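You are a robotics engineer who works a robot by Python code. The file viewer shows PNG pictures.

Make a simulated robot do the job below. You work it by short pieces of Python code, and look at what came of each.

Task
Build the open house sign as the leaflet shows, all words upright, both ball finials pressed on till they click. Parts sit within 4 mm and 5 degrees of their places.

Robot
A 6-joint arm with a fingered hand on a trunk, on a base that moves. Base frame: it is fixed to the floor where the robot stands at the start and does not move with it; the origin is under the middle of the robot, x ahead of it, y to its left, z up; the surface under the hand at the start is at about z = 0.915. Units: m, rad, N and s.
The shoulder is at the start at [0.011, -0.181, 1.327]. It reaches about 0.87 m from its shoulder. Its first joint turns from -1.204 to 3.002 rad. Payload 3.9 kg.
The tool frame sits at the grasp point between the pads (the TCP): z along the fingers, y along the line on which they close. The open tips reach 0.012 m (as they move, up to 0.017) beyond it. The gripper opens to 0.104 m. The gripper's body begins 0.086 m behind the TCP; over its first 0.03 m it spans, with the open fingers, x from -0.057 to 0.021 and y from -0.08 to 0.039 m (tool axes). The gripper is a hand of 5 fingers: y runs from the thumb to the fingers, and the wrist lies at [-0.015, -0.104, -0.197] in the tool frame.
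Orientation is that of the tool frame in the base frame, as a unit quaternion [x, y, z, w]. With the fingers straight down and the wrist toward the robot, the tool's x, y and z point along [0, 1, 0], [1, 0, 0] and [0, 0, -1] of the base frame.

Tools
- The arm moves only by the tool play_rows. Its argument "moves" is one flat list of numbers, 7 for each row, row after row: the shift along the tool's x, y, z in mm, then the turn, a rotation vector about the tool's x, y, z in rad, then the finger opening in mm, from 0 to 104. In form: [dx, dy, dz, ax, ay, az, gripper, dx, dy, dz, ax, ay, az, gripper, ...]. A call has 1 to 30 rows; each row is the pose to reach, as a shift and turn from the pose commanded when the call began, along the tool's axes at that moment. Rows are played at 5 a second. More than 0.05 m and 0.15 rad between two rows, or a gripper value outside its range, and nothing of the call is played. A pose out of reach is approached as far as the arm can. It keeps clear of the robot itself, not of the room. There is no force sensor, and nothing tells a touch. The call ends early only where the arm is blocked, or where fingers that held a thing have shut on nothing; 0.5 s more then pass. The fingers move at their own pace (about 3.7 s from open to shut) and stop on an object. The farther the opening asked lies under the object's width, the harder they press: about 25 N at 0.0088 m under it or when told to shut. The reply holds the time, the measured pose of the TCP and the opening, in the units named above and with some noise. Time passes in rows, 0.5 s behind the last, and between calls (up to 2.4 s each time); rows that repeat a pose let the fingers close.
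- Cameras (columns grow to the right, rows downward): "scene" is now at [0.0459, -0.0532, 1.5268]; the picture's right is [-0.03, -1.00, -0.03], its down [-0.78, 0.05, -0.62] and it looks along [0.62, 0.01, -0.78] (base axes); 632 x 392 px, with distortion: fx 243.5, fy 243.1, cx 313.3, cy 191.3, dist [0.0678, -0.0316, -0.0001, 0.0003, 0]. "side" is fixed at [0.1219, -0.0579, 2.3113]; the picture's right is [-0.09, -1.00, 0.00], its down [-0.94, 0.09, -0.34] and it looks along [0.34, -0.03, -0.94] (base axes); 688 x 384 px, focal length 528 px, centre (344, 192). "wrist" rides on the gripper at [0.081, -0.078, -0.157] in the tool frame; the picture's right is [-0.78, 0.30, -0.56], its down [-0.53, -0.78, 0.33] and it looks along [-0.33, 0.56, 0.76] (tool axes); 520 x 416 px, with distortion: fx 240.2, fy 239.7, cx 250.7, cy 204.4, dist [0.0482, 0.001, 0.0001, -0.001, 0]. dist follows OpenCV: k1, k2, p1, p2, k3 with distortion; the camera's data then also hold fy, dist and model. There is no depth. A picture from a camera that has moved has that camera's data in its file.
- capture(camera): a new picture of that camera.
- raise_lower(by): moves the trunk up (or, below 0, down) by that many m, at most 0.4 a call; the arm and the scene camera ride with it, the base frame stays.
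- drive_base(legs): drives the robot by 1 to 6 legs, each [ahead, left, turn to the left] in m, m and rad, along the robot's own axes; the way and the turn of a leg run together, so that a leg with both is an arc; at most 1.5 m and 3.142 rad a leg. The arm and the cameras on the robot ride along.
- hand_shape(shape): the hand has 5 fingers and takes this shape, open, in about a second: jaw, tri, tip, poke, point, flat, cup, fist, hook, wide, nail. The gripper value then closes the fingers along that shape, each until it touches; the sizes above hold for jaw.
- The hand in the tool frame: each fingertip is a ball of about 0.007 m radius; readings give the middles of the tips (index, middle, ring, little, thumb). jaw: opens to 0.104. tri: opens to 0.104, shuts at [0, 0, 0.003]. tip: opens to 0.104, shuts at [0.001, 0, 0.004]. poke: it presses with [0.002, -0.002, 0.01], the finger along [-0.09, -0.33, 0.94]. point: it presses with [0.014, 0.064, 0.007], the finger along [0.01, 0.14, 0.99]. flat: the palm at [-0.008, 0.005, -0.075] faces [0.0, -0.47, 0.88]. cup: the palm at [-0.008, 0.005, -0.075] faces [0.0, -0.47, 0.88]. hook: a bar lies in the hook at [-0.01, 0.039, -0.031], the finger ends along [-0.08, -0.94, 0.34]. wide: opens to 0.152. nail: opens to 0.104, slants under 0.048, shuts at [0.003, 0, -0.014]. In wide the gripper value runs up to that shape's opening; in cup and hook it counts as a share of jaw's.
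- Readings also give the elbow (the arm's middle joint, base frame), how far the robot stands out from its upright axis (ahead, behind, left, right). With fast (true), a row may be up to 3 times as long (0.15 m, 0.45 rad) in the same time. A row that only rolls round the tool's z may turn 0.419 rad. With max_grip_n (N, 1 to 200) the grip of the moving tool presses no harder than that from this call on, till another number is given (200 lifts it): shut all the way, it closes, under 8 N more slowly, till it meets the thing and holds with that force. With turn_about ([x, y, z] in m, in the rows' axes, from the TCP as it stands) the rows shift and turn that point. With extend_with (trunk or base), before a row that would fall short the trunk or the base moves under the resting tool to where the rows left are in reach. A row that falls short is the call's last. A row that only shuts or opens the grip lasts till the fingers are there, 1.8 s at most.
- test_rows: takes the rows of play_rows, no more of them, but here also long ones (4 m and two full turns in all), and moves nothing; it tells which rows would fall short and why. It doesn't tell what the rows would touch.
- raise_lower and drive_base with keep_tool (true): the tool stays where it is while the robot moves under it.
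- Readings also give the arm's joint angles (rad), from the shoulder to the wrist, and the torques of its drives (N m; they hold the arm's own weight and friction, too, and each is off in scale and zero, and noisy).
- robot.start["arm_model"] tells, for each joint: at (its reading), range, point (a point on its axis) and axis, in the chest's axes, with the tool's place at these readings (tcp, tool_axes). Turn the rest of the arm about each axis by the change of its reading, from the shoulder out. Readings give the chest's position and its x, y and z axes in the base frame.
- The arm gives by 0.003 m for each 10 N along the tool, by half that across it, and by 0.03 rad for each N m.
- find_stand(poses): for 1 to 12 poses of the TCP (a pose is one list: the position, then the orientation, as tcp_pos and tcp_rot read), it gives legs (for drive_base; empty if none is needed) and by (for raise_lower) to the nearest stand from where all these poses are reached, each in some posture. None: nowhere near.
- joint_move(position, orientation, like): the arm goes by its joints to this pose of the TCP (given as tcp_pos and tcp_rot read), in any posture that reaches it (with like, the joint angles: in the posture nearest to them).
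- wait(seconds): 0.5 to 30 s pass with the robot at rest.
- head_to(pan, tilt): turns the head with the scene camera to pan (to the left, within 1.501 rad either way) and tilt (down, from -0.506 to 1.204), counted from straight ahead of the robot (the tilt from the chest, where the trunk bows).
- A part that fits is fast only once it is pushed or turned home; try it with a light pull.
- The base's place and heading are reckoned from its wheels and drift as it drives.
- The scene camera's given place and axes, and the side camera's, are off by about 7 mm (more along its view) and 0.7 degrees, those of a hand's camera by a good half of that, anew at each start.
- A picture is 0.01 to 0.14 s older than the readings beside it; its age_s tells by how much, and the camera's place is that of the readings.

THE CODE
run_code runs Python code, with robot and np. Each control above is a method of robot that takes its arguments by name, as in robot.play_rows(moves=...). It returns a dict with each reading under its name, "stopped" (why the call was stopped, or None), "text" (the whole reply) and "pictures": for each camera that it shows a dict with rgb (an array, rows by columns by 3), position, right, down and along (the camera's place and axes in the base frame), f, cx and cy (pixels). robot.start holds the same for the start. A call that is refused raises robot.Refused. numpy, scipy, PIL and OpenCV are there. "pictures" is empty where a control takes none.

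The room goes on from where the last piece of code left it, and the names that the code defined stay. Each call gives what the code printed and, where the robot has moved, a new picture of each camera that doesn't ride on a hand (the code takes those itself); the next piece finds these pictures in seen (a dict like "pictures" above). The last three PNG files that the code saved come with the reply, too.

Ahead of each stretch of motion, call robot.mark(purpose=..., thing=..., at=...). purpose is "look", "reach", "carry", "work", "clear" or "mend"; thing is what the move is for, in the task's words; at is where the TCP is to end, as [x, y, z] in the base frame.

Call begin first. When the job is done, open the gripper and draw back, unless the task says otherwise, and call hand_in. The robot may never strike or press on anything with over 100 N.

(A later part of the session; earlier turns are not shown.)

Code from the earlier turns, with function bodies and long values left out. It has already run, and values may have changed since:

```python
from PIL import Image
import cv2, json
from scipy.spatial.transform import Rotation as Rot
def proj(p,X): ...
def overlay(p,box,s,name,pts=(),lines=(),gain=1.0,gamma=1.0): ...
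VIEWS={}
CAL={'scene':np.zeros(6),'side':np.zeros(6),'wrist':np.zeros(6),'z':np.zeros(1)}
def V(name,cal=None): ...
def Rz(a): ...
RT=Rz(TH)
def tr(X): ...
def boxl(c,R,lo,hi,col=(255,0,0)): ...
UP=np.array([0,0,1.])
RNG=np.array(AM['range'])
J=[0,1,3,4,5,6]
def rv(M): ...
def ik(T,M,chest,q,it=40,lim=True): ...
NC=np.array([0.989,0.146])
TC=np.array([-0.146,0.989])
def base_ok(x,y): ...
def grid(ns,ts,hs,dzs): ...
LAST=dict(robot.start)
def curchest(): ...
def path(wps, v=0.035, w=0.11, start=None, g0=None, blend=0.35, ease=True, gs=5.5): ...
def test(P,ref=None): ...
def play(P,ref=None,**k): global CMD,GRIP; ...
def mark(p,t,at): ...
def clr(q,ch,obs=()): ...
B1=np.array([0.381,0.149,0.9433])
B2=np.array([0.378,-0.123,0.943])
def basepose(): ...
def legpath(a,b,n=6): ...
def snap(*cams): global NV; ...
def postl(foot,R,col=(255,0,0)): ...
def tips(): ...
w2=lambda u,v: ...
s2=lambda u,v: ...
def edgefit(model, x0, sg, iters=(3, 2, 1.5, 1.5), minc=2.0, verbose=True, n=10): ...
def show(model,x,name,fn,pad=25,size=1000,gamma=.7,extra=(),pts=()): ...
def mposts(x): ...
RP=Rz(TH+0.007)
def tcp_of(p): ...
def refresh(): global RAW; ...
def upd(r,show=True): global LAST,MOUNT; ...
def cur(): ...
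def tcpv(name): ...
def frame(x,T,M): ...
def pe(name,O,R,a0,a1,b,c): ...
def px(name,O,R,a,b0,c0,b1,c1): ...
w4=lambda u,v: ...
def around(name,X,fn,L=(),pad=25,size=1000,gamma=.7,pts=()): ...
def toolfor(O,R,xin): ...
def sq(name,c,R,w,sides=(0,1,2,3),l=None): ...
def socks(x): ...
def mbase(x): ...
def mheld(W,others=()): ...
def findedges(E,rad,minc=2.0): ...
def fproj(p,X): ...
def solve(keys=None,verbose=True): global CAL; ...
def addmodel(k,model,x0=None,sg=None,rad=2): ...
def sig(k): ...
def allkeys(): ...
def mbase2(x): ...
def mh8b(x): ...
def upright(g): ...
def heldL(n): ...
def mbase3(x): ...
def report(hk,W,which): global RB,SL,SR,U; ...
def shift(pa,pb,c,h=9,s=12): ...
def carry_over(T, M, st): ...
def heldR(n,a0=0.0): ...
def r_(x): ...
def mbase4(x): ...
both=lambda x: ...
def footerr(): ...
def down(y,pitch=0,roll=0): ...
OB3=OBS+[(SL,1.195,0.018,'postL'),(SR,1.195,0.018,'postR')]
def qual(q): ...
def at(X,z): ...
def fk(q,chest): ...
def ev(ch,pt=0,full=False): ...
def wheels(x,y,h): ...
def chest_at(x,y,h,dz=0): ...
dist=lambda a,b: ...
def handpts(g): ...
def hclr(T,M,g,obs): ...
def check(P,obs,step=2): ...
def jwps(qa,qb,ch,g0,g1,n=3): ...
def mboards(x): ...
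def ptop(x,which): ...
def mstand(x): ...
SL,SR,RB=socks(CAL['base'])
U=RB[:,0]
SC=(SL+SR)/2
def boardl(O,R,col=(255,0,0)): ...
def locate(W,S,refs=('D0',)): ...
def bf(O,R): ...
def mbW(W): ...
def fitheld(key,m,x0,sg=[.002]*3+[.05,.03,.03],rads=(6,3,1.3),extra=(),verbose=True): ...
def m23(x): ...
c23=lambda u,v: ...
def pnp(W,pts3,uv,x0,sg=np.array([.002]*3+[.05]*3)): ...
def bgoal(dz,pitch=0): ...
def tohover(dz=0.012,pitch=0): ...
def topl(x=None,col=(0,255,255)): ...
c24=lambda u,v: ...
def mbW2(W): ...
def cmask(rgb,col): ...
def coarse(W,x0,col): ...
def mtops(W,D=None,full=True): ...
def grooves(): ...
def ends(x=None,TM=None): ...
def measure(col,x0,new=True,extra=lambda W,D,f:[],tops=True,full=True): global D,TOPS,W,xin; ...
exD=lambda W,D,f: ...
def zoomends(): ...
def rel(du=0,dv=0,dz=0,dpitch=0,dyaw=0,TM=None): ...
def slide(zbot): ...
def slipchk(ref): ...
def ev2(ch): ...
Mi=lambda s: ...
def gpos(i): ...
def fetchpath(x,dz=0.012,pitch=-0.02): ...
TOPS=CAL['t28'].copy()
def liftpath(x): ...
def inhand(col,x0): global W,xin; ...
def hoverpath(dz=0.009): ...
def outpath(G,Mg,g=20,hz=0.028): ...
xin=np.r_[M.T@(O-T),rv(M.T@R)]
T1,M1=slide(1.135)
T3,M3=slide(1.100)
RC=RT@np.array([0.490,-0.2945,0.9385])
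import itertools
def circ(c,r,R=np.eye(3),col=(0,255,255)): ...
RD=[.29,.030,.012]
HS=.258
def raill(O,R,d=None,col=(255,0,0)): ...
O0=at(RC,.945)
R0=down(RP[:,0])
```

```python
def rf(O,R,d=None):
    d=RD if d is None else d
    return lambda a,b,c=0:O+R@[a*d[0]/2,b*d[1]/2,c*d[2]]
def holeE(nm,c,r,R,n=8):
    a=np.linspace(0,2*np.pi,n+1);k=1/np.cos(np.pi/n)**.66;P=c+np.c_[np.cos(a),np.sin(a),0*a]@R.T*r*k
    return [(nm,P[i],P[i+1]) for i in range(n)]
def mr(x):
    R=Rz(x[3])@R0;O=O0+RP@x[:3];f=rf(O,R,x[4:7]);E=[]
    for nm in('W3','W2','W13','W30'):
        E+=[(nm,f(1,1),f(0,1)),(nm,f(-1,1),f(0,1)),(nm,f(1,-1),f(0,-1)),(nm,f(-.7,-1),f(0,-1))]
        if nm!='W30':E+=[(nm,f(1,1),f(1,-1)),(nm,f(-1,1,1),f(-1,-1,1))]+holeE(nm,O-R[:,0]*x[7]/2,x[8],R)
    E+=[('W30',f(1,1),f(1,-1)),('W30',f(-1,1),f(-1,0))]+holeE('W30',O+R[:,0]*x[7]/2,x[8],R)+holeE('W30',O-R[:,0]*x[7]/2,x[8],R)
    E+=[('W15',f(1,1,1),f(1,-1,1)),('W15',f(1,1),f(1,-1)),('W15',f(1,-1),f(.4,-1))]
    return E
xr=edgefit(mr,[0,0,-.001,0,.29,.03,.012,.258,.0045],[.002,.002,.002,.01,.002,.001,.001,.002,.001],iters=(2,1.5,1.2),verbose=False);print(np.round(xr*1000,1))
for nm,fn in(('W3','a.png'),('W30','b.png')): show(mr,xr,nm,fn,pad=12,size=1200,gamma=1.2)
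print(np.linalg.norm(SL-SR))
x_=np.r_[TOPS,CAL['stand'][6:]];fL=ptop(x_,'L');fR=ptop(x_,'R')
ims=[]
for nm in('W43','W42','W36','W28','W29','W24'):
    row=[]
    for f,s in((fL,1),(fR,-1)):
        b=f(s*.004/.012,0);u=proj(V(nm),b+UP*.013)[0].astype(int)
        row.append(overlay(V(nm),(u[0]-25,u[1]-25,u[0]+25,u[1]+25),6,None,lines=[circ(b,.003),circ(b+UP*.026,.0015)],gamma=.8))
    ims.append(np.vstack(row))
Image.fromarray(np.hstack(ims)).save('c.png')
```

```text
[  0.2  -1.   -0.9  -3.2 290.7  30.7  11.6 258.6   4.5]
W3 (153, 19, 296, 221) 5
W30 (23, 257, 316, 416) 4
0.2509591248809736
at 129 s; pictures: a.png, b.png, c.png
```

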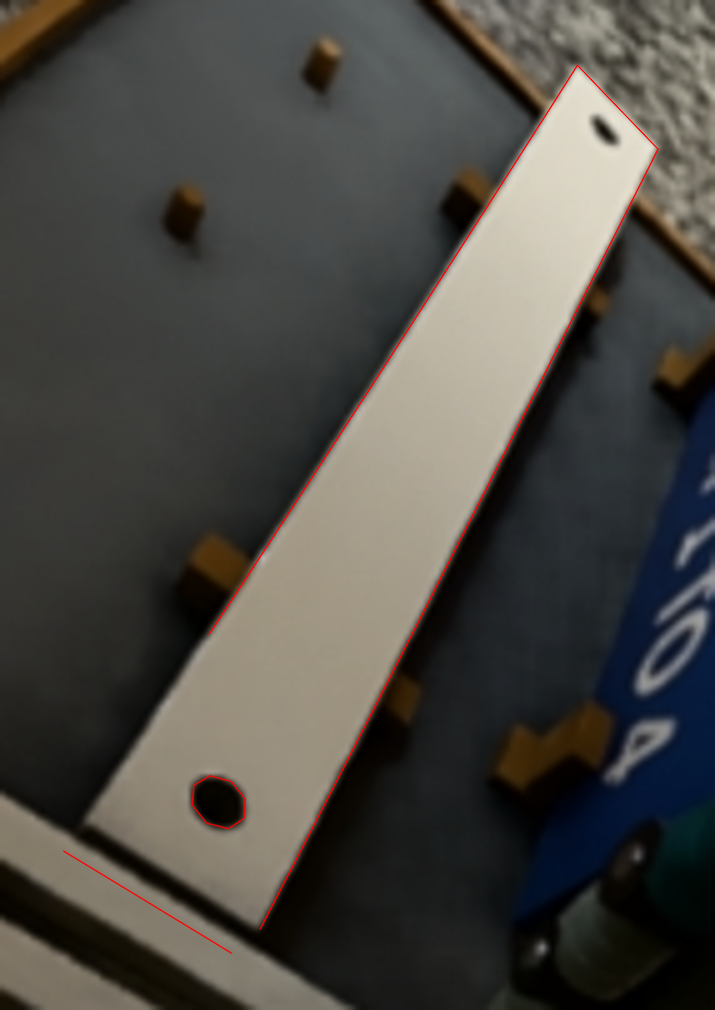

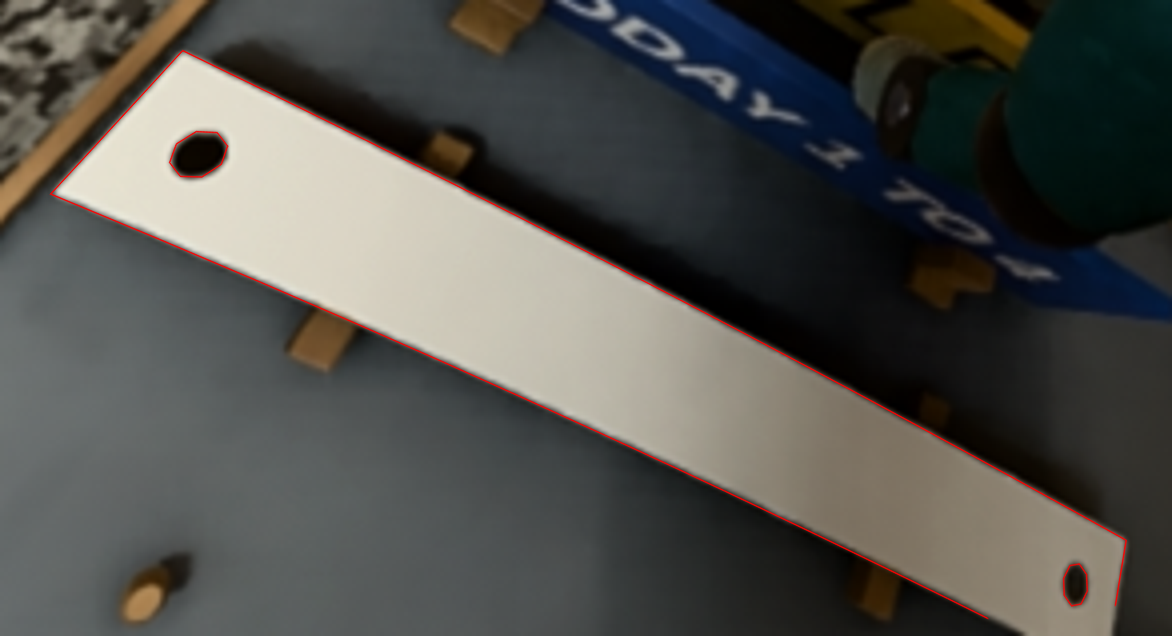

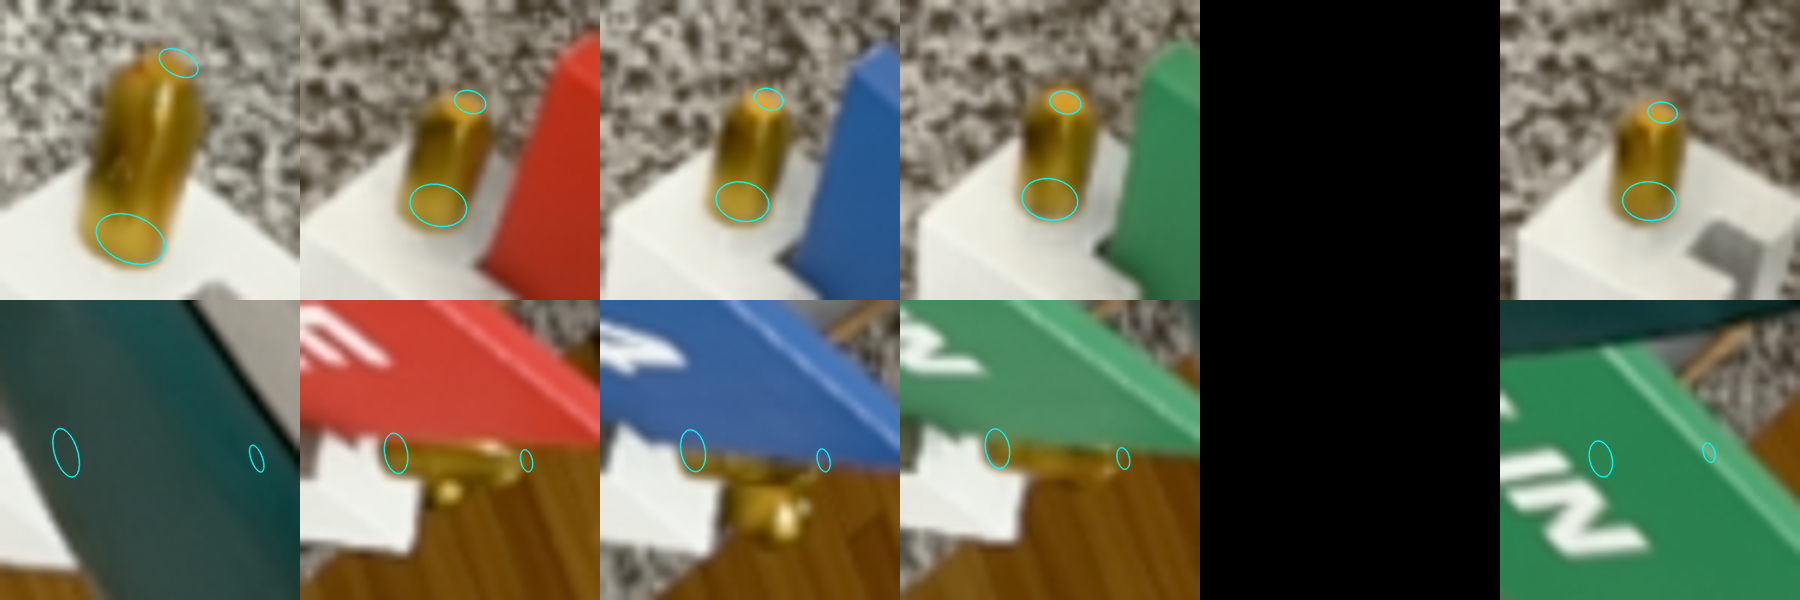

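```python
RRl=Rz(xr[3])@R0;ORl=O0+RP@xr[:3];print(ORl)
for k in('h7','h8','h9','h15','h16','h32','h39','h42'):print(k,np.round(CAL[k]*1000,1))
print(OB3)
print(LAST['fingertips'])
ch=curchest()
for yaw in(-.05,0,.05,.1):
  for pitch in(-.1,0,.1):
    out=[]
    for z in(.944,.96,.975,1.0,1.03):
        q=np.array([.5,1.0,0,.7,-.8,-1.6,1.1]);q=np.array(LAST['joint angles'])
        P=path([(at(ORl,z),Rz(yaw)@RRl@Rot.from_rotvec([0,pitch,0]).as_matrix(),0)])
        for T_,M_,g in P:q,n=ik(T_,M_,ch,q)
        out.append('X' if n>1e-3 else np.round(q[[1,3,5]],2).tolist())
    print(yaw,pitch,out)
```

```text
[ 0.5254 -0.2271  0.9441]
h7 [    2.5     1.7     7.8    73.7 -3164.4   -46.6]
h8 [    2.      1.4     7.6    63.5 -3143.5     1.4]
h9 [    2.6     0.5     8.4    46.6 -3136.3    -3.9]
h15 [    2.5     2.      5.8    41.4 -3147.2    -3.5]
h16 [    3.9     2.2     4.6    65.9 -3145.6     3.2]
h32 [ -4.5  -0.7  -6.3  38.7 -26.8 188.7]
h39 [ -4.1   0.1  -6.9  36.    1.9 108.8]
h42 [ -2.1   0.5  -6.3  66.4   5.7 121.9]
[(array([0.6323, 0.3451, 0.975 ]), 0.975, 0.028, 'sockL'), (array([0.468, 0.154, 0.975]), 0.975, 0.028, 'sockR'), (array([0.381 , 0.149 , 0.9433]), 0.96, 0.016, 'ball1'), (array([ 0.378, -0.123,  0.943]), 0.96, 0.016, 'ball2'), (array([0.6318, 0.3461, 0.9749]), 1.195, 0.018, 'postL'), (array([0.4676, 0.1558, 0.9749]), 1.195, 0.018, 'postR')]
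[[0.006, 0.0091, 0.0042], [-0.0106, 0.0078, 0.0033], [-0.0281, 0.0052, 0.0003], [-0.0432, 0.0054, -0.0127], [0.0006, -0.0074, 0.0018]]
-0.05 -0.1 [[1.08, 1.69, -0.95], [1.16, 1.72, -0.93], [1.27, 1.76, -0.89], 'X', 'X']
-0.05 0 [[1.17, 1.67, -0.81], [1.28, 1.71, -0.76], 'X', 'X', 'X']
-0.05 0.1 [[1.25, 1.65, -0.67], [1.48, 1.68, -0.49], 'X', 'X', 'X']
0 -0.1 [[1.11, 1.69, -0.9], [1.2, 1.72, -0.88], [1.32, 1.75, -0.82], 'X', 'X']
0 0 [[1.19, 1.67, -0.78], [1.31, 1.7, -0.71], 'X', 'X', 'X']
0 0.1 [[1.27, 1.64, -0.65], [1.47, 1.67, -0.48], 'X', 'X', 'X']
0.05 -0.1 [[1.14, 1.69, -0.86], [1.23, 1.72, -0.83], [1.4, 1.75, -0.72], 'X', 'X']
0.05 0 [[1.21, 1.66, -0.74], [1.34, 1.69, -0.67], 'X', 'X', 'X']
0.05 0.1 [[1.27, 1.63, -0.64], [1.5, 1.66, -0.44], 'X', 'X', 'X']
0.1 -0.1 [[1.16, 1.68, -0.82], [1.26, 1.71, -0.78], 'X', 'X', 'X']
0.1 0 [[1.23, 1.65, -0.72], [1.36, 1.68, -0.63], 'X', 'X', 'X']
0.1 0.1 [[1.28, 1.61, -0.63], [1.45, 1.65, -0.48], 'X', 'X', 'X']
at 129 s; pictures: none, as the robot has not moved
```

```python
for B,fn in((B1,'a.png'),(B2,'b.png')):
    c=[]
    for nm in VIEWS:
        if nm[0]!='W':continue
        try:p=V(nm)
        except Exception: continue
        u=proj(p,B)[0];d=np.linalg.norm(B-p['position']);dz=(B-p['position'])@p['along']
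        if dz>0 and 15<u[0]<505 and 15<u[1]<400: c.append((dz,nm,u))
    c.sort(key=lambda t:t[0]);ims=[]
    for dz,nm,u in c[:12]:
        h=int(.04/dz*240);u=u.astype(int)
        im=overlay(V(nm),(u[0]-h,u[1]-h,u[0]+h,u[1]+h),8,None,pts=[(B,(255,0,0)),(at(B,.914),(0,255,255))],gamma=.8);im=cv2.resize(im,(360,360),interpolation=cv2.INTER_CUBIC);cv2.putText(im,nm,(5,25),0,.9,(255,0,0),2);ims.append(im)
    Image.fromarray(np.vstack([np.hstack(ims[i:i+4]) for i in(0,4,8)])).save(fn)
print(B1,B2)
```

```text
[0.381  0.149  0.9433] [ 0.378 -0.123  0.943]
at 129 s; pictures: a.png, b.png
```

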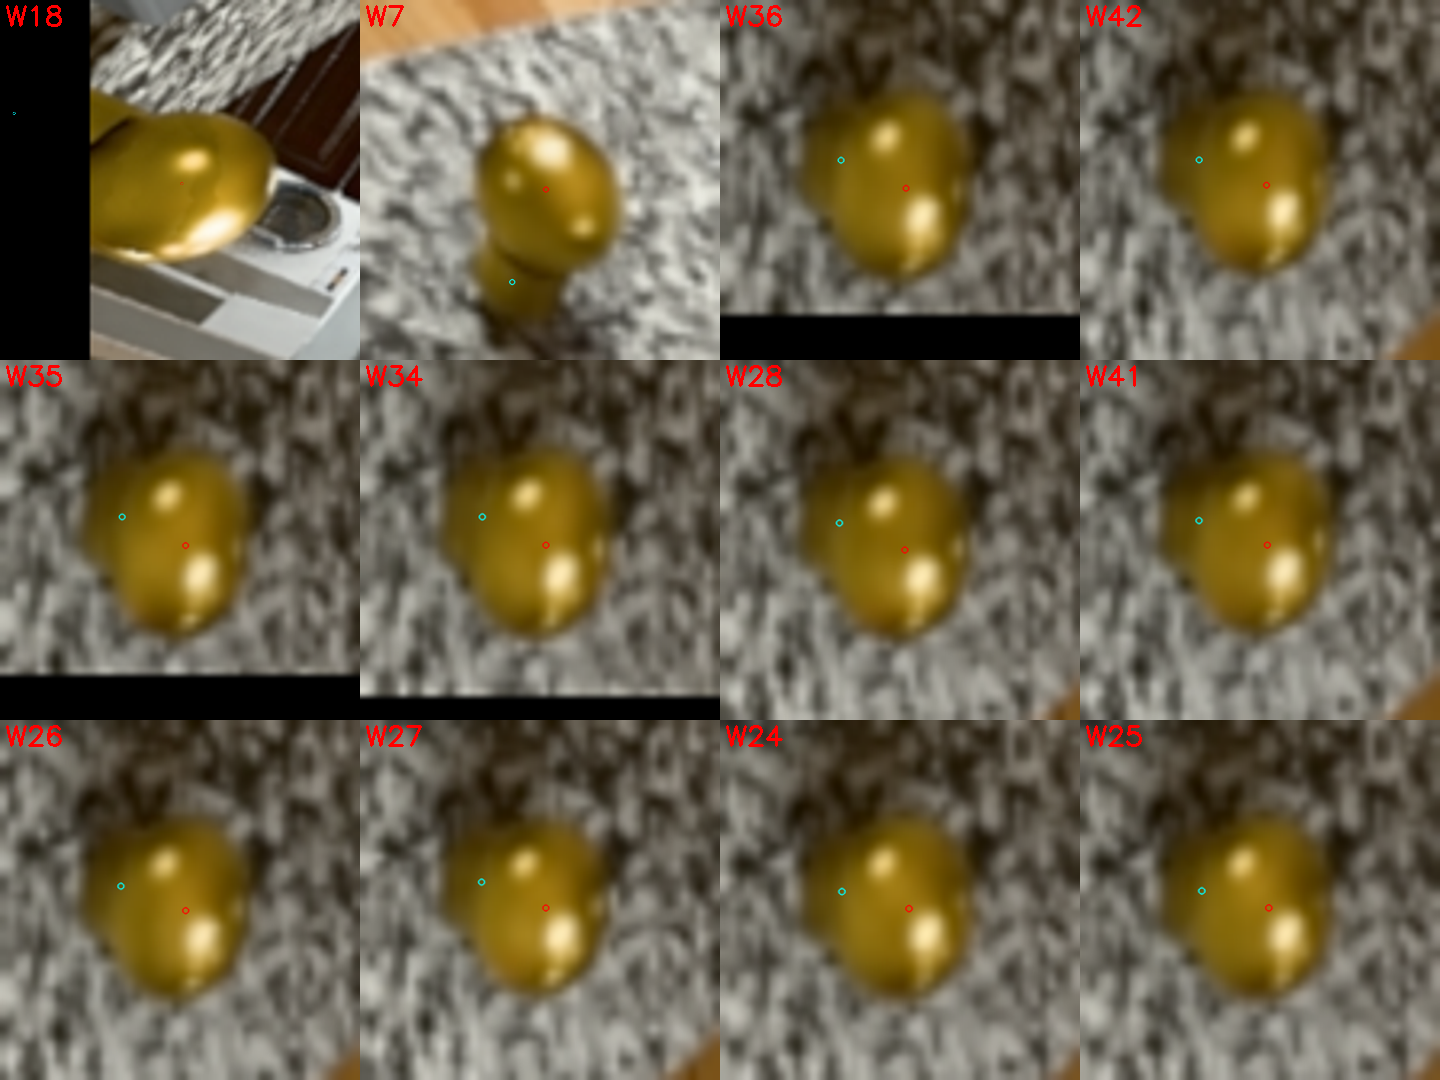

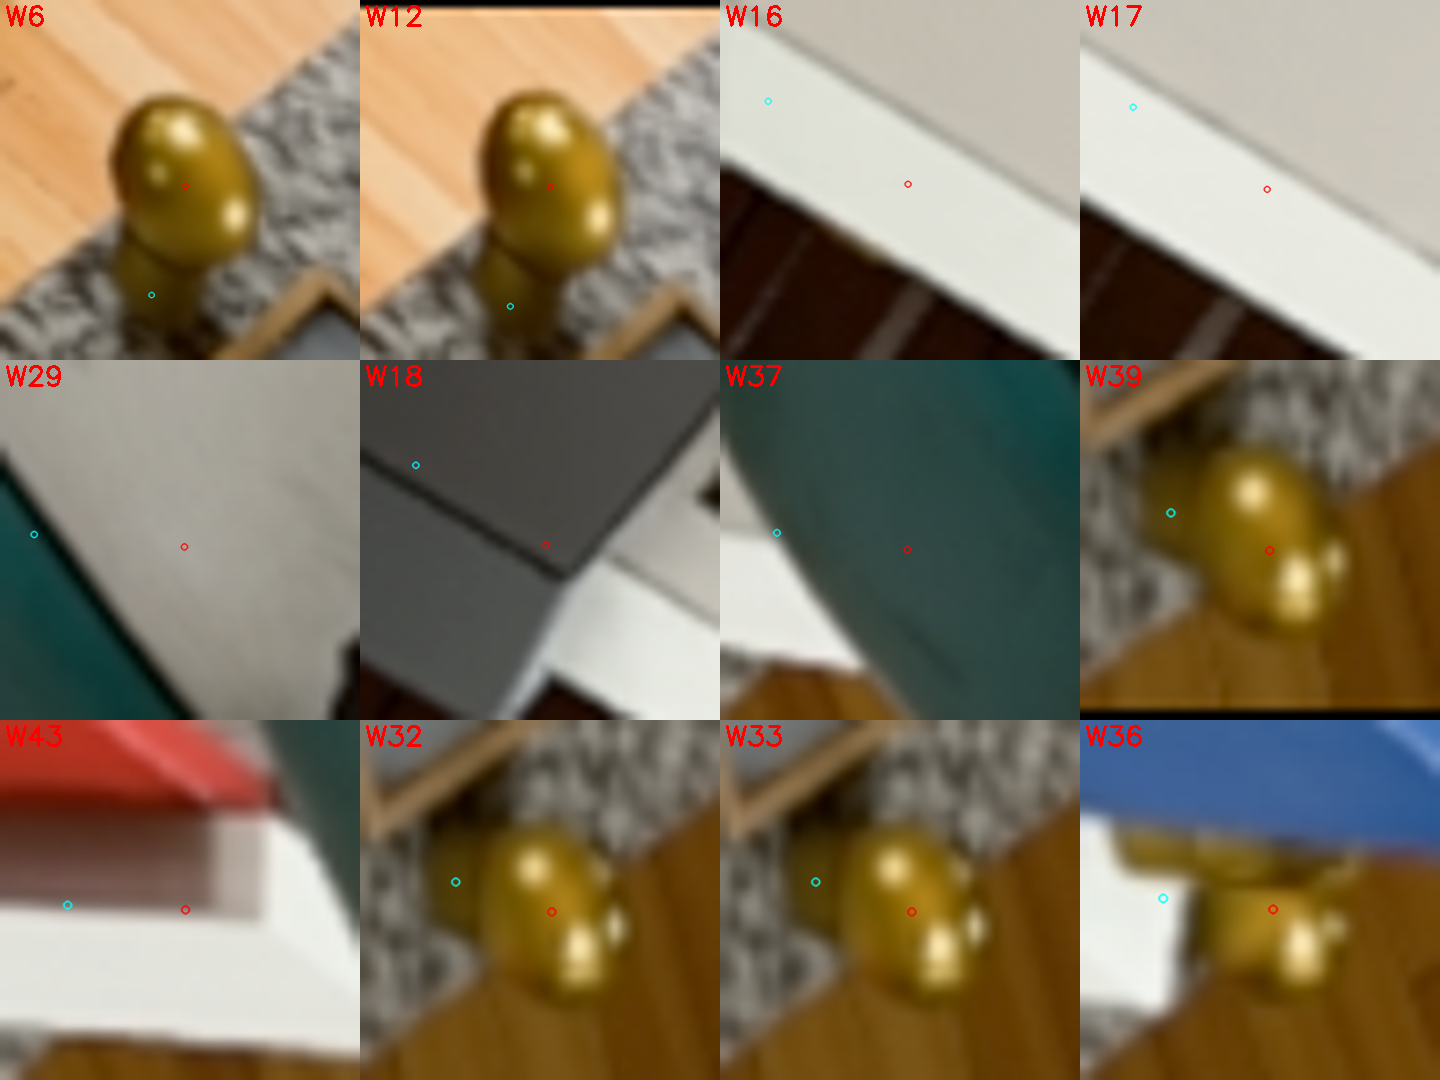

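```python
def pins(x=None):
    x=np.r_[TOPS if x is None else x,CAL['stand'][6:]];return ptop(x,'L')(.0045/.012,0),ptop(x,'R')(-.0045/.012,0)
PL,PR=pins();print(PL,PR,np.linalg.norm(PL-PR))
def hd(a): return down([np.cos(a),np.sin(a),0])
def reachq(T,M,ch,q0=None):
    q=np.array(LAST['joint angles']) if q0 is None else q0;t,m=fk(q,ch)[:2]
    for T_,M_,g in path([(T,M,0)],start=(t,m),v=.05,w=.15,g0=0,ease=False):q,n=ik(T_,M_,ch,q)
    return q,n
ch=curchest();print(RNG)
OB4=OB3+[(SC+U*s,1.18,.016,'sign') for s in np.linspace(-.13,.13,11)]
for nm,X in(('B1',B1),('B1up',B1+UP*.06),('B2',B2),('B2up',B2+UP*.04),('PL',at(PL,1.235)),('PR',at(PR,1.235))):
    print(nm)
    for a in(-100,-80,-60,-40,-20,0,20,40,60,80):
        M=hd(np.radians(a));q,n=reachq(X,M,ch);ob=[o for o in OB4 if not o[3].startswith('ball')]
        if n<1e-3: print('  ',a,np.round(q,2),clr(q,ch,ob),hclr(X,M,45,ob))
```

```text
[0.6341 0.3476 1.1671] [0.4652 0.1515 1.1671] 0.25880003604481033
[[-1.1519  2.9671]
 [-0.4014  2.5656]
 [ 0.      0.    ]
 [ 0.0349  2.5133]
 [-2.8623  2.8623]
 [-2.0071  2.0071]
 [-3.002   3.002 ]]
B1
   -80 [ 0.53 -0.37  0.    1.23 -0.96 -2.    1.82] (0.033, 'cam-sign') (0.03, 'sign', 22)
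   0 [ 0.18 -0.39  0.    1.83 -0.66 -1.38  0.37] (0.04, 'palm-sign') (0.006, 'sockR', 2)
   20 [ 0.17 -0.29  0.    1.92 -0.36 -1.42  0.04] (0.034, 'palm-sign') (0.004, 'sockR', 10)
   40 [ 0.18 -0.16  0.    1.97 -0.03 -1.51 -0.22] (0.027, 'palm-sign') (-0.004, 'sign', 14)
   60 [ 0.22 -0.01  0.    1.96  0.3  -1.6  -0.44] (0.018, 'palm-sign') (-0.006, 'sockR', 13)
   80 [ 0.28  0.1   0.    1.89  0.59 -1.69 -0.68] (0.008, 'palm-sign') (0.007, 'sockR', 12)
B1up
   20 [ 0.27 -0.33  0.    2.01 -0.4  -1.6  -0.02] (0.034, 'palm-sign') (0.008, 'sign', 10)
   40 [ 0.28 -0.18  0.    2.06 -0.05 -1.7  -0.22] (0.027, 'palm-sign') (-0.004, 'sign', 14)
   60 [ 0.31 -0.01  0.    2.05  0.31 -1.78 -0.39] (0.018, 'palm-sign') (-0.0, 'postR', 14)
   80 [ 0.37  0.11  0.    1.99  0.62 -1.84 -0.58] (0.008, 'palm-sign') (0.011, 'postR', 15)
B2
   -60 [-0.    0.32  0.    2.   -0.36 -1.96  1.42] (0.078, 'palm-counter') (0.135, 'sign', 22)
   -40 [-0.14  0.43  0.    2.12 -0.2  -1.77  1.25] (0.078, 'palm-counter') (0.147, 'sign', 22)
   -20 [-0.32  0.67  0.    2.22  0.03 -1.53  1.2 ] (0.078, 'palm-counter') (0.176, 'sign', 22)
B2up
   -40 [-0.1   0.5   0.    2.21 -0.14 -1.9   1.25] (0.118, 'palm-counter') (0.147, 'sign', 22)
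   -20 [-0.34  0.86  0.    2.32  0.17 -1.61  1.34] (0.118, 'palm-counter') (0.176, 'sign', 22)
PL
PR
at 129 s; pictures: none, as the robot has not moved
```

```python
print(NC,TC,basepose())
```

```text
[0.989 0.146] [-0.146  0.989] [-0.1193  0.0706  0.506 ]
at 129 s; pictures: none, as the robot has not moved
```

```python
import time
_I=(np.zeros(3),np.eye(3));_T0,_M0,_P0,_A0=fk(np.zeros(7),_I)
print(np.round(_P0,3),np.round(_A0,2))
def fkb(Q):
    n=len(Q);R=np.tile(np.eye(3),(n,1,1));t=np.zeros((n,3));P=[];A=[]
    for j in J:
        P.append(R@_P0[j]+t);A.append(R@_A0[j]);a=_A0[j]/np.linalg.norm(_A0[j]);K=np.array([[0,-a[2],a[1]],[a[2],0,-a[0]],[-a[1],a[0],0]])
        Rj=np.eye(3)+np.sin(Q[:,j])[:,None,None]*K+(1-np.cos(Q[:,j]))[:,None,None]*(K@K)
        t=t+(R@(_P0[j]-Rj@_P0[j])[...,None])[...,0];R=R@Rj
    return R@_T0+t,R@_M0,np.stack(P,1),np.stack(A,1)
def ikb(T,M,Q,it=18):
    Q=Q.copy()
    for _ in range(it):
        t,m,P,A=fkb(Q);E=M@m.transpose(0,2,1);w=.5*np.stack([E[:,2,1]-E[:,1,2],E[:,0,2]-E[:,2,0],E[:,1,0]-E[:,0,1]],1);s=np.linalg.norm(w,axis=1);ang=np.arctan2(s,(np.trace(E,axis1=1,axis2=2)-1)/2)
        e=np.c_[T-t,.25*w*(ang/np.maximum(s,1e-9))[:,None]];n=np.linalg.norm(e,axis=1)
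        Jt=np.concatenate([np.cross(A,t[:,None]-P),.25*A],2)
        dq=(Jt@np.linalg.solve(Jt.transpose(0,2,1)@Jt+((1e-5+.02*n)*.1)[:,None,None]*np.eye(6),e[...,None]))[...,0]
        Q[:,J]+=dq*np.minimum(1,.5/np.maximum(1e-9,np.abs(dq).max(1)))[:,None]
    return Q,n
RL=RNG.copy();RL[1,0]=-.35;RL[5]=[-1.92,1.92];RL[3,1]=2.42
def qualb(Q,n):
    m=np.minimum((Q-RL[:,0])[:,J].min(1),(RL[:,1]-Q)[:,J].min(1));m=np.minimum.reduce([m,np.abs(Q[:,5])-.25,(Q[:,3]-.35),(1.45-Q[:,1])*.5]);return np.where(n<1e-3,m,-1)
def reachb(Ts,Ms,ch):
    T=(Ts-ch[0])@ch[1];M=ch[1].T@Ms;Q=np.tile([.6,.1,0,1.4,-.2,-1.5,0.],(len(T),1));Q[:,6]=-np.arctan2(M[:,1,1],M[:,0,1])
    Q,n=ikb(T,M,Q);return Q,qualb(Q,n)
YAW=np.radians(np.arange(-90,91,15));TILT=[(0,0),(0,.2),(0,-.2),(.25,0),(-.25,0)]
Ms=np.array([[down([np.cos(a),np.sin(a),0],*t) for a in YAW] for t in TILT])
PTS=[B1,B1+UP*.03,B2,B2+UP*.03,at(PL,1.2),at(PL,1.245),at(PR,1.2),at(PR,1.245)]
Ts=np.repeat(np.array(PTS),Ms.shape[0]*Ms.shape[1],0);MM=np.tile(Ms.reshape(-1,3,3),(len(PTS),1,1))
print([np.round(m[6,:,2],2) for m in Ms])
b0=basepose();n0,t0=NC@b0[:2],TC@b0[:2];print(n0,t0,[round(e,3) for d,e in wheels(*b0)])
t_=time.time();ST=[s[:3] for s in grid(np.arange(-.26,.031,.04),np.arange(-.11,.34,.05),np.arange(0,1.05,.1),[0]) if base_ok(*s[:2])];print(len(ST))
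RES=[]
for s in ST:
    RES.append(reachb(Ts,MM,chest_at(*s))[1].reshape(4,2,len(TILT),len(YAW)).min(1))
    if time.time()-t_>100:break
RES=np.array(RES);print(RES.shape,time.time()-t_)
```

```text
[[ 0.041 -0.112  0.001]
 [ 0.041 -0.181  0.002]
 [ 0.04  -0.181 -0.098]
 [ 0.07  -0.181 -0.33 ]
 [ 0.04  -0.181 -0.427]
 [ 0.039 -0.243 -0.633]
 [ 0.039 -0.243 -0.688]] [[ 0. -1.  0.]
 [-1.  0.  0.]
 [ 0.  0.  0.]
 [ 0. -1. -0.]
 [-0. -0. -1.]
 [ 0. -1. -0.]
 [-0. -0. -1.]]
[array([ 0.,  0., -1.]), array([-0.2 ,  0.  , -0.98]), array([ 0.2 ,  0.  , -0.98]), array([ 0.  ,  0.25, -0.97]), array([ 0.  , -0.25, -0.97])]
-0.10764892135227681 0.08723673931057056 [np.float64(-0.058), np.float64(-0.056), np.float64(-0.289)]
759
(759, 4, 5, 13) 18.258000135421753
at 129 s; pictures: none, as the robot has not moved
```

```python
ob=[o for o in OB4 if not o[3].startswith('ball')]
HC=np.array([[min(hclr(B1+UP*z,M,48,ob)[0] for z in(0,.03)) for M in m] for m in Ms]);print(np.degrees(YAW));print(HC)
R2=RES.copy();R2[:,0][:,HC<.015]=-1
def cost(s,b=b0): return np.hypot(s[0]-b[0],s[1]-b[1])+.3*abs(s[2]-b[2])
def listing(idx,tilts,top=6,mmin=.06):
    o=[]
    for i,s in enumerate(ST):
        for k in tilts:
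            m=R2[i,idx,k].max(1).min()
            if m>mmin:o.append((cost(s)-2*min(m,.15),i,k,m))
    o.sort();print('idx',idx,'tilts',tilts,len(o))
    for c,i,k,m in o[:top]:print('  ',np.round(ST[i],2),TILT[k],'m %.2f'%m,np.degrees(YAW[R2[i,idx,k].argmax(1)]).round(),'mat %.3f'%max(e for d,e in wheels(*ST[i])))
listing([0,1,2,3],range(5),mmin=0)
for idx in([0,2],[1,3],[0,3],[1,2],[2],[3],[0],[1]):
    listing(idx,[0],4,.02);listing(idx,[1,2,3,4],4,.02)
```

```text
[-90. -75. -60. -45. -30. -15.   0.  15.  30.  45.  60.  75.  90.]
[[ 0.011  0.04   0.034  0.023  0.013  0.007  0.006  0.005  0.    -0.007 -0.006  0.004  0.011]
 [-0.011  0.014  0.034  0.02   0.007 -0.003 -0.005 -0.006 -0.011 -0.011 -0.009  0.004  0.011]
 [ 0.03   0.044  0.035  0.026  0.02   0.016  0.015  0.014  0.006 -0.003 -0.004  0.003  0.013]
 [ 0.042  0.044  0.036  0.028  0.021  0.012  0.007  0.002 -0.006 -0.011 -0.011 -0.009 -0.013]
 [-0.017  0.02   0.022  0.013  0.005  0.002  0.006  0.008  0.001 -0.004  0.     0.008  0.019]]
idx [0, 1, 2, 3] tilts range(0, 5) 36
   [-0.12  0.12  0.6 ] (0, -0.2) m 0.18 [  0. -45.  30.  60.] mat 0.012
   [-0.13  0.17  0.5 ] (0, -0.2) m 0.16 [  0. -45.  30.  60.] mat 0.046
   [-0.13  0.17  0.6 ] (0, -0.2) m 0.14 [-15. -60.  30.  30.] mat 0.062
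   [-0.13  0.22  0.5 ] (0, -0.2) m 0.21 [-15. -60.  15.  30.] mat 0.076
   [-0.14  0.27  0.5 ] (0, -0.2) m 0.17 [-30. -75.  15.  15.] mat 0.076
   [-0.09  0.18  0.5 ] (0, -0.2) m 0.09 [  0. -60.  45.  75.] mat 0.046
idx [0, 2] tilts [0] 17
   [-0.09  0.18  0.5 ] (0, 0) m 0.13 [-45.  15.] mat 0.046
   [-0.08  0.13  0.6 ] (0, 0) m 0.10 [-45.  30.] mat 0.012
   [-0.05  0.23  0.5 ] (0, 0) m 0.13 [-45.  30.] mat 0.096
   [-0.05  0.18  0.6 ] (0, 0) m 0.11 [-45.  30.] mat 0.062
idx [0, 2] tilts [1, 2, 3, 4] 228
   [-0.08  0.13  0.5 ] (-0.25, 0) m 0.19 [90. 60.] mat -0.004
   [-0.07  0.08  0.6 ] (-0.25, 0) m 0.17 [90. 60.] mat -0.030
   [-0.12  0.12  0.6 ] (0, -0.2) m 0.18 [ 0. 30.] mat 0.012
   [-0.11  0.07  0.8 ] (0, -0.2) m 0.22 [ 0. 45.] mat -0.001
idx [1, 3] tilts [0] 213
   [-0.23  0.06  0.5 ] (0, 0) m 0.16 [-15.   0.] mat -0.054
   [-0.22  0.01  0.5 ] (0, 0) m 0.22 [ 0. 15.] mat -0.104
   [-0.18 -0.04  0.5 ] (0, 0) m 0.15 [45. 30.] mat -0.129
   [-0.18  0.01  0.4 ] (0, 0) m 0.14 [30. 30.] mat -0.109
idx [1, 3] tilts [1, 2, 3, 4] 964
   [-0.19  0.06  0.5 ] (0, -0.2) m 0.19 [-30.   0.] mat -0.054
   [-0.12  0.12  0.6 ] (0, -0.2) m 0.24 [-45.  60.] mat 0.012
   [-0.18  0.01  0.5 ] (0, -0.2) m 0.19 [-15.  30.] mat -0.104
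   [-0.16  0.12  0.6 ] (0, -0.2) m 0.24 [-45.  60.] mat 0.012
idx [0, 3] tilts [0] 146
   [-0.27  0.05  0.5 ] (0, 0) m 0.16 [-45.   0.] mat -0.083
   [-0.28  0.1   0.5 ] (0, 0) m 0.24 [-45.   0.] mat -0.083
   [-0.23  0.06  0.5 ] (0, 0) m 0.12 [-60.   0.] mat -0.054
   [-0.27  0.05  0.6 ] (0, 0) m 0.23 [-45.   0.] mat -0.071
idx [0, 3] tilts [1, 2, 3, 4] 813
   [-0.12  0.12  0.6 ] (0, -0.2) m 0.28 [ 0. 60.] mat 0.012
   [-0.16  0.12  0.6 ] (0, -0.2) m 0.24 [ 0. 60.] mat 0.012
   [-0.15  0.07  0.7 ] (0, -0.2) m 0.19 [ 0. 75.] mat -0.020
   [-0.2   0.11  0.5 ] (0, -0.2) m 0.15 [  0. -15.] mat -0.004
idx [1, 2] tilts [0] 4
   [-0.01  0.19  0.3 ] (0, 0) m 0.10 [-45.  45.] mat 0.111
   [-0.05  0.18  0.4 ] (0, 0) m 0.07 [-45.  30.] mat 0.051
   [-0.09  0.18  0.5 ] (0, 0) m 0.02 [-75.  15.] mat 0.046
   [-0.09  0.23  0.5 ] (0, 0) m 0.03 [-90.  15.] mat 0.096
idx [1, 2] tilts [1, 2, 3, 4] 111
   [-0.07  0.08  0.5 ] (0, -0.2) m 0.18 [-45.  60.] mat -0.009
   [-0.12  0.12  0.5 ] (0, -0.2) m 0.17 [-30.  30.] mat -0.004
   [-0.08  0.13  0.5 ] (0, -0.2) m 0.15 [-45.  60.] mat -0.004
   [-0.12  0.12  0.6 ] (0, -0.2) m 0.18 [-45.  30.] mat 0.012
idx [2] tilts [0] 127
   [-0.08  0.13  0.5 ] (0, 0) m 0.22 [30.] mat -0.004
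   [-0.07  0.08  0.6 ] (0, 0) m 0.19 [30.] mat -0.030
   [-0.11  0.07  0.8 ] (0, 0) m 0.20 [30.] mat -0.001
   [-0.04  0.14  0.5 ] (0, 0) m 0.16 [45.] mat 0.031
idx [2] tilts [1, 2, 3, 4] 553
   [-0.11  0.07  0.6 ] (0, -0.2) m 0.26 [30.] mat -0.038
   [-0.07  0.08  0.5 ] (0, -0.2) m 0.26 [60.] mat -0.009
   [-0.07  0.08  0.5 ] (0.25, 0) m 0.15 [15.] mat -0.009
   [-0.12  0.12  0.5 ] (0, -0.2) m 0.24 [30.] mat -0.004
idx [3] tilts [0] 287
   [-0.23  0.06  0.5 ] (0, 0) m 0.16 [0.] mat -0.054
   [-0.22  0.01  0.5 ] (0, 0) m 0.22 [15.] mat -0.104
   [-0.18 -0.04  0.5 ] (0, 0) m 0.15 [30.] mat -0.129
   [-0.08  0.13  0.7 ] (0, 0) m 0.18 [60.] mat 0.030
idx [3] tilts [1, 2, 3, 4] 1200
   [-0.11  0.07  0.7 ] (0, -0.2) m 0.26 [75.] mat -0.020
   [-0.19  0.06  0.5 ] (0, -0.2) m 0.19 [0.] mat -0.054
   [-0.12  0.12  0.6 ] (0, -0.2) m 0.28 [60.] mat 0.012
   [-0.18  0.01  0.5 ] (0, -0.2) m 0.19 [30.] mat -0.104
idx [0] tilts [0] 213
   [-0.19  0.06  0.6 ] (0, 0) m 0.15 [-45.] mat -0.038
   [-0.2   0.11  0.5 ] (0, 0) m 0.14 [-45.] mat -0.004
   [-0.17  0.17  0.5 ] (0, 0) m 0.18 [-45.] mat 0.036
   [-0.13  0.17  0.5 ] (0, 0) m 0.15 [-45.] mat 0.046
idx [0] tilts [1, 2, 3, 4] 1223
   [-0.11  0.07  0.5 ] (-0.25, 0) m 0.20 [90.] mat -0.049
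   [-0.15  0.07  0.5 ] (-0.25, 0) m 0.25 [90.] mat -0.054
   [-0.11  0.07  0.6 ] (-0.25, 0) m 0.29 [90.] mat -0.038
   [-0.11  0.07  0.4 ] (-0.25, 0) m 0.16 [90.] mat -0.029
idx [1] tilts [0] 495
   [-0.11  0.07  0.5 ] (0, 0) m 0.17 [-30.] mat -0.049
   [-0.15  0.07  0.5 ] (0, 0) m 0.25 [-15.] mat -0.054
   [-0.11  0.07  0.4 ] (0, 0) m 0.20 [-15.] mat -0.029
   [-0.1   0.02  0.5 ] (0, 0) m 0.15 [-15.] mat -0.049
idx [1] tilts [1, 2, 3, 4] 2038
   [-0.11  0.07  0.5 ] (0, 0.2) m 0.15 [-30.] mat -0.049
   [-0.11  0.07  0.5 ] (0, -0.2) m 0.20 [-30.] mat -0.049
   [-0.11  0.07  0.5 ] (-0.25, 0) m 0.15 [0.] mat -0.049
   [-0.15  0.07  0.5 ] (0, 0.2) m 0.29 [-15.] mat -0.054
at 129 s; pictures: none, as the robot has not moved
```

```python
refresh()
Mg=Rz(.03)@RRl;LA=RRl[:,0];G=at(ORl,.946)+LA*.008
def railapp():
    T,M=cur();rr=rv(M.T@Mg);Mi=lambda s:M@Rot.from_rotvec(rr*s).as_matrix()
    return [(T,M,9),(T,M,15)]+path([(T+UP*0.025,M,20,0.018),(at(T,1.195),M,22),(np.array([0.62,0.15,1.18]),Mi(.4),36),(np.array([0.575,-0.03,1.09]),Mi(.85),50),(G+UP*0.055+LA*.085,Mg,50),(G+UP*.022+LA*.025,Mg,50,0.025)],v=0.043,g0=15)
P=railapp();OB5=OB4+[(RT@np.array([.599,y,0]),.989,.005,'yellow') for y in np.linspace(-.42,-.15,15)]
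check(P,OB5,1)
test([P[-1],(G,Mg,50)])
```

```text
0 [0.552 0.252 1.155] [ 1.2  -0.29  0.    0.7  -0.8  -1.67  1.18]  (0.024, 'palm-sign') (-0.008, 'sign', 0)
1 [0.552 0.252 1.155] [ 1.2  -0.29  0.    0.7  -0.8  -1.67  1.18]  (0.024, 'palm-sign') (-0.008, 'sign', 16)
2 [0.552 0.252 1.159] [ 1.21 -0.29  0.    0.7  -0.8  -1.68  1.17]  (0.028, 'palm-sign') (-0.008, 'sign', 16)
3 [0.553 0.252 1.173] [ 1.23 -0.29  0.    0.69 -0.8  -1.7   1.16]  (0.042, 'palm-sign') (-0.008, 'sign', 16)
4 [0.561 0.239 1.188] [ 1.24 -0.26  0.    0.74 -0.77 -1.7   1.08]  (0.056, 'palm-sign') (-0.005, 'sign', 16)
5 [0.58  0.21  1.189] [ 1.21 -0.19  0.    0.83 -0.7  -1.67  0.94]  (0.059, 'palm-sign') (0.007, 'sign', 16)
6 [0.603 0.174 1.183] [ 1.17 -0.11  0.    0.91 -0.59 -1.62  0.78]  (0.067, 'palm-sign') (0.039, 'sign', 17)
7 [0.613 0.139 1.173] [ 1.11 -0.03  0.    1.03 -0.49 -1.62  0.65]  (0.068, 'fore-postR') (0.06, 'sign', 18)
8 [0.608 0.102 1.156] [ 1.01  0.05  0.    1.2  -0.38 -1.64  0.53]  (0.055, 'fore-postR') (0.074, 'postR', 18)
9 [0.599 0.067 1.138] [ 0.91  0.13  0.    1.35 -0.26 -1.67  0.45]  (0.061, 'fore-postR') (0.082, 'postR', 22)
10 [0.59  0.029 1.12 ] [ 0.8   0.24  0.    1.49 -0.11 -1.69  0.4 ]  (0.069, 'cam-postR') (0.066, 'postR', 22)
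11 [ 0.58  -0.008  1.1  ] [ 0.69  0.36  0.    1.6   0.06 -1.68  0.38]  (0.072, 'cam-postR') (0.069, 'postR', 22)
12 [ 0.567 -0.041  1.08 ] [ 0.56  0.49  0.    1.69  0.22 -1.64  0.4 ]  (0.089, 'cam-postR') (0.08, 'yellow', 8)
13 [ 0.55  -0.071  1.055] [ 0.4   0.64  0.    1.78  0.38 -1.56  0.46]  (0.115, 'cam-postR') (0.061, 'yellow', 4)
14 [ 0.534 -0.1    1.031] [ 0.22  0.79  0.    1.85  0.51 -1.42  0.54]  (0.123, 'palm-yellow') (0.053, 'yellow', 0)
15 [ 0.519 -0.128  1.008] [ 0.03  0.97  0.    1.88  0.62 -1.23  0.64]  (0.116, 'palm-yellow') (0.058, 'yellow', 0)
16 [ 0.515 -0.152  0.992] [-0.11  1.09  0.    1.87  0.68 -1.07  0.7 ]  (0.111, 'palm-yellow') (0.057, 'yellow', 9)
17 [ 0.518 -0.173  0.98 ] [-0.19  1.16  0.    1.82  0.72 -0.95  0.71]  (0.103, 'palm-yellow') (0.054, 'yellow', 13)
18 [ 0.52  -0.189  0.971] [-0.23  1.2   0.    1.78  0.75 -0.88  0.72]  (0.098, 'palm-yellow') (0.051, 'yellow', 6)
19 [ 0.521 -0.194  0.968] [-0.25  1.21  0.    1.77  0.76 -0.85  0.71]  (0.096, 'palm-yellow') (0.049, 'yellow', 14)
20 rows: every row is in reach

2 rows: every row is in reach
at 129 s; pictures: scene, side
```

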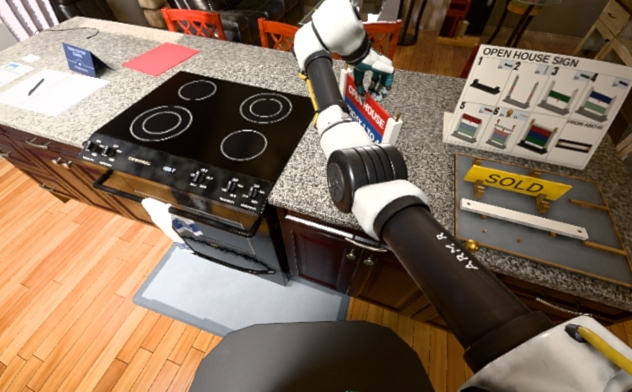

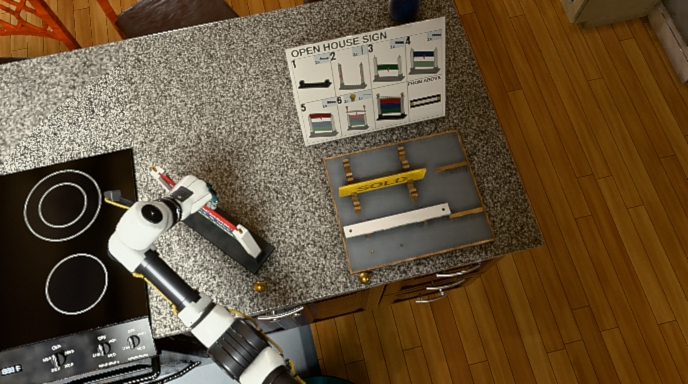

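```python
refresh();T,M=cur();rr=rv(M.T@Mg);Mi=lambda s:M@Rot.from_rotvec(rr*s).as_matrix()
mark('clear','red OPEN HOUSE board',T);play([(T,M,10),(T,M,16)])
refresh();T,M=cur()
P=path([(T+UP*0.025,M,20,0.018),(at(T,1.2),M,22),(np.array([0.62,0.15,1.185]),Mi(.4),36),(np.array([0.575,-0.03,1.09]),Mi(.85),48),(G+UP*0.055+LA*.085,Mg,48),(G+UP*.022+LA*.025,Mg,48,0.025)],v=0.043)
mark('reach','cap rail',G);play(P)
print(LAST['fingertips'])
W,D=snap('wrist','side')
L=raill(ORl,RRl);overlay(V(W),(0,0,520,416),2.5,'a.png',lines=L)
around(D,[PL+UP*.03,PR+UP*.03,SL,SR],'b.png',topl(np.r_[TOPS,CAL['stand'][6:]]),pad=25,size=1000,gamma=1);
```

```text
t 130.4 stop None tcp [0.5523 0.252  1.155 ] w 0.0161 q [1.196, -0.286, 0.0, 0.7, -0.803, -1.672, 1.173] tau [19.73, -2.53, 0.55, 7.53, -1.28, 0.5, -0.08]
   err mm [ 0.1 -0.   0.5] deg [ 0.03 -0.04 -0.01]
t 134.9 stop None tcp [ 0.5211 -0.1956  0.9693] w 0.0467 q [-0.23, 1.204, 0.0, 1.772, 0.759, -0.881, 0.696] tau [7.45, 13.99, 0.67, 3.87, -1.11, 0.67, -0.07]
   err mm [ 0.3 -1.2  1.3] deg [-0.19 -0.01  0.21]
[[0.0065, 0.0303, 0.0041], [-0.0111, 0.0313, 0.0039], [-0.0288, 0.0306, -0.0004], [-0.0427, 0.0339, -0.0118], [-0.001, -0.0319, 0.0036]]
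['W44', 'D44']
D44 (125, 140, 278, 275) 6
at 135 s; pictures: scene, side, a.png, b.png
```

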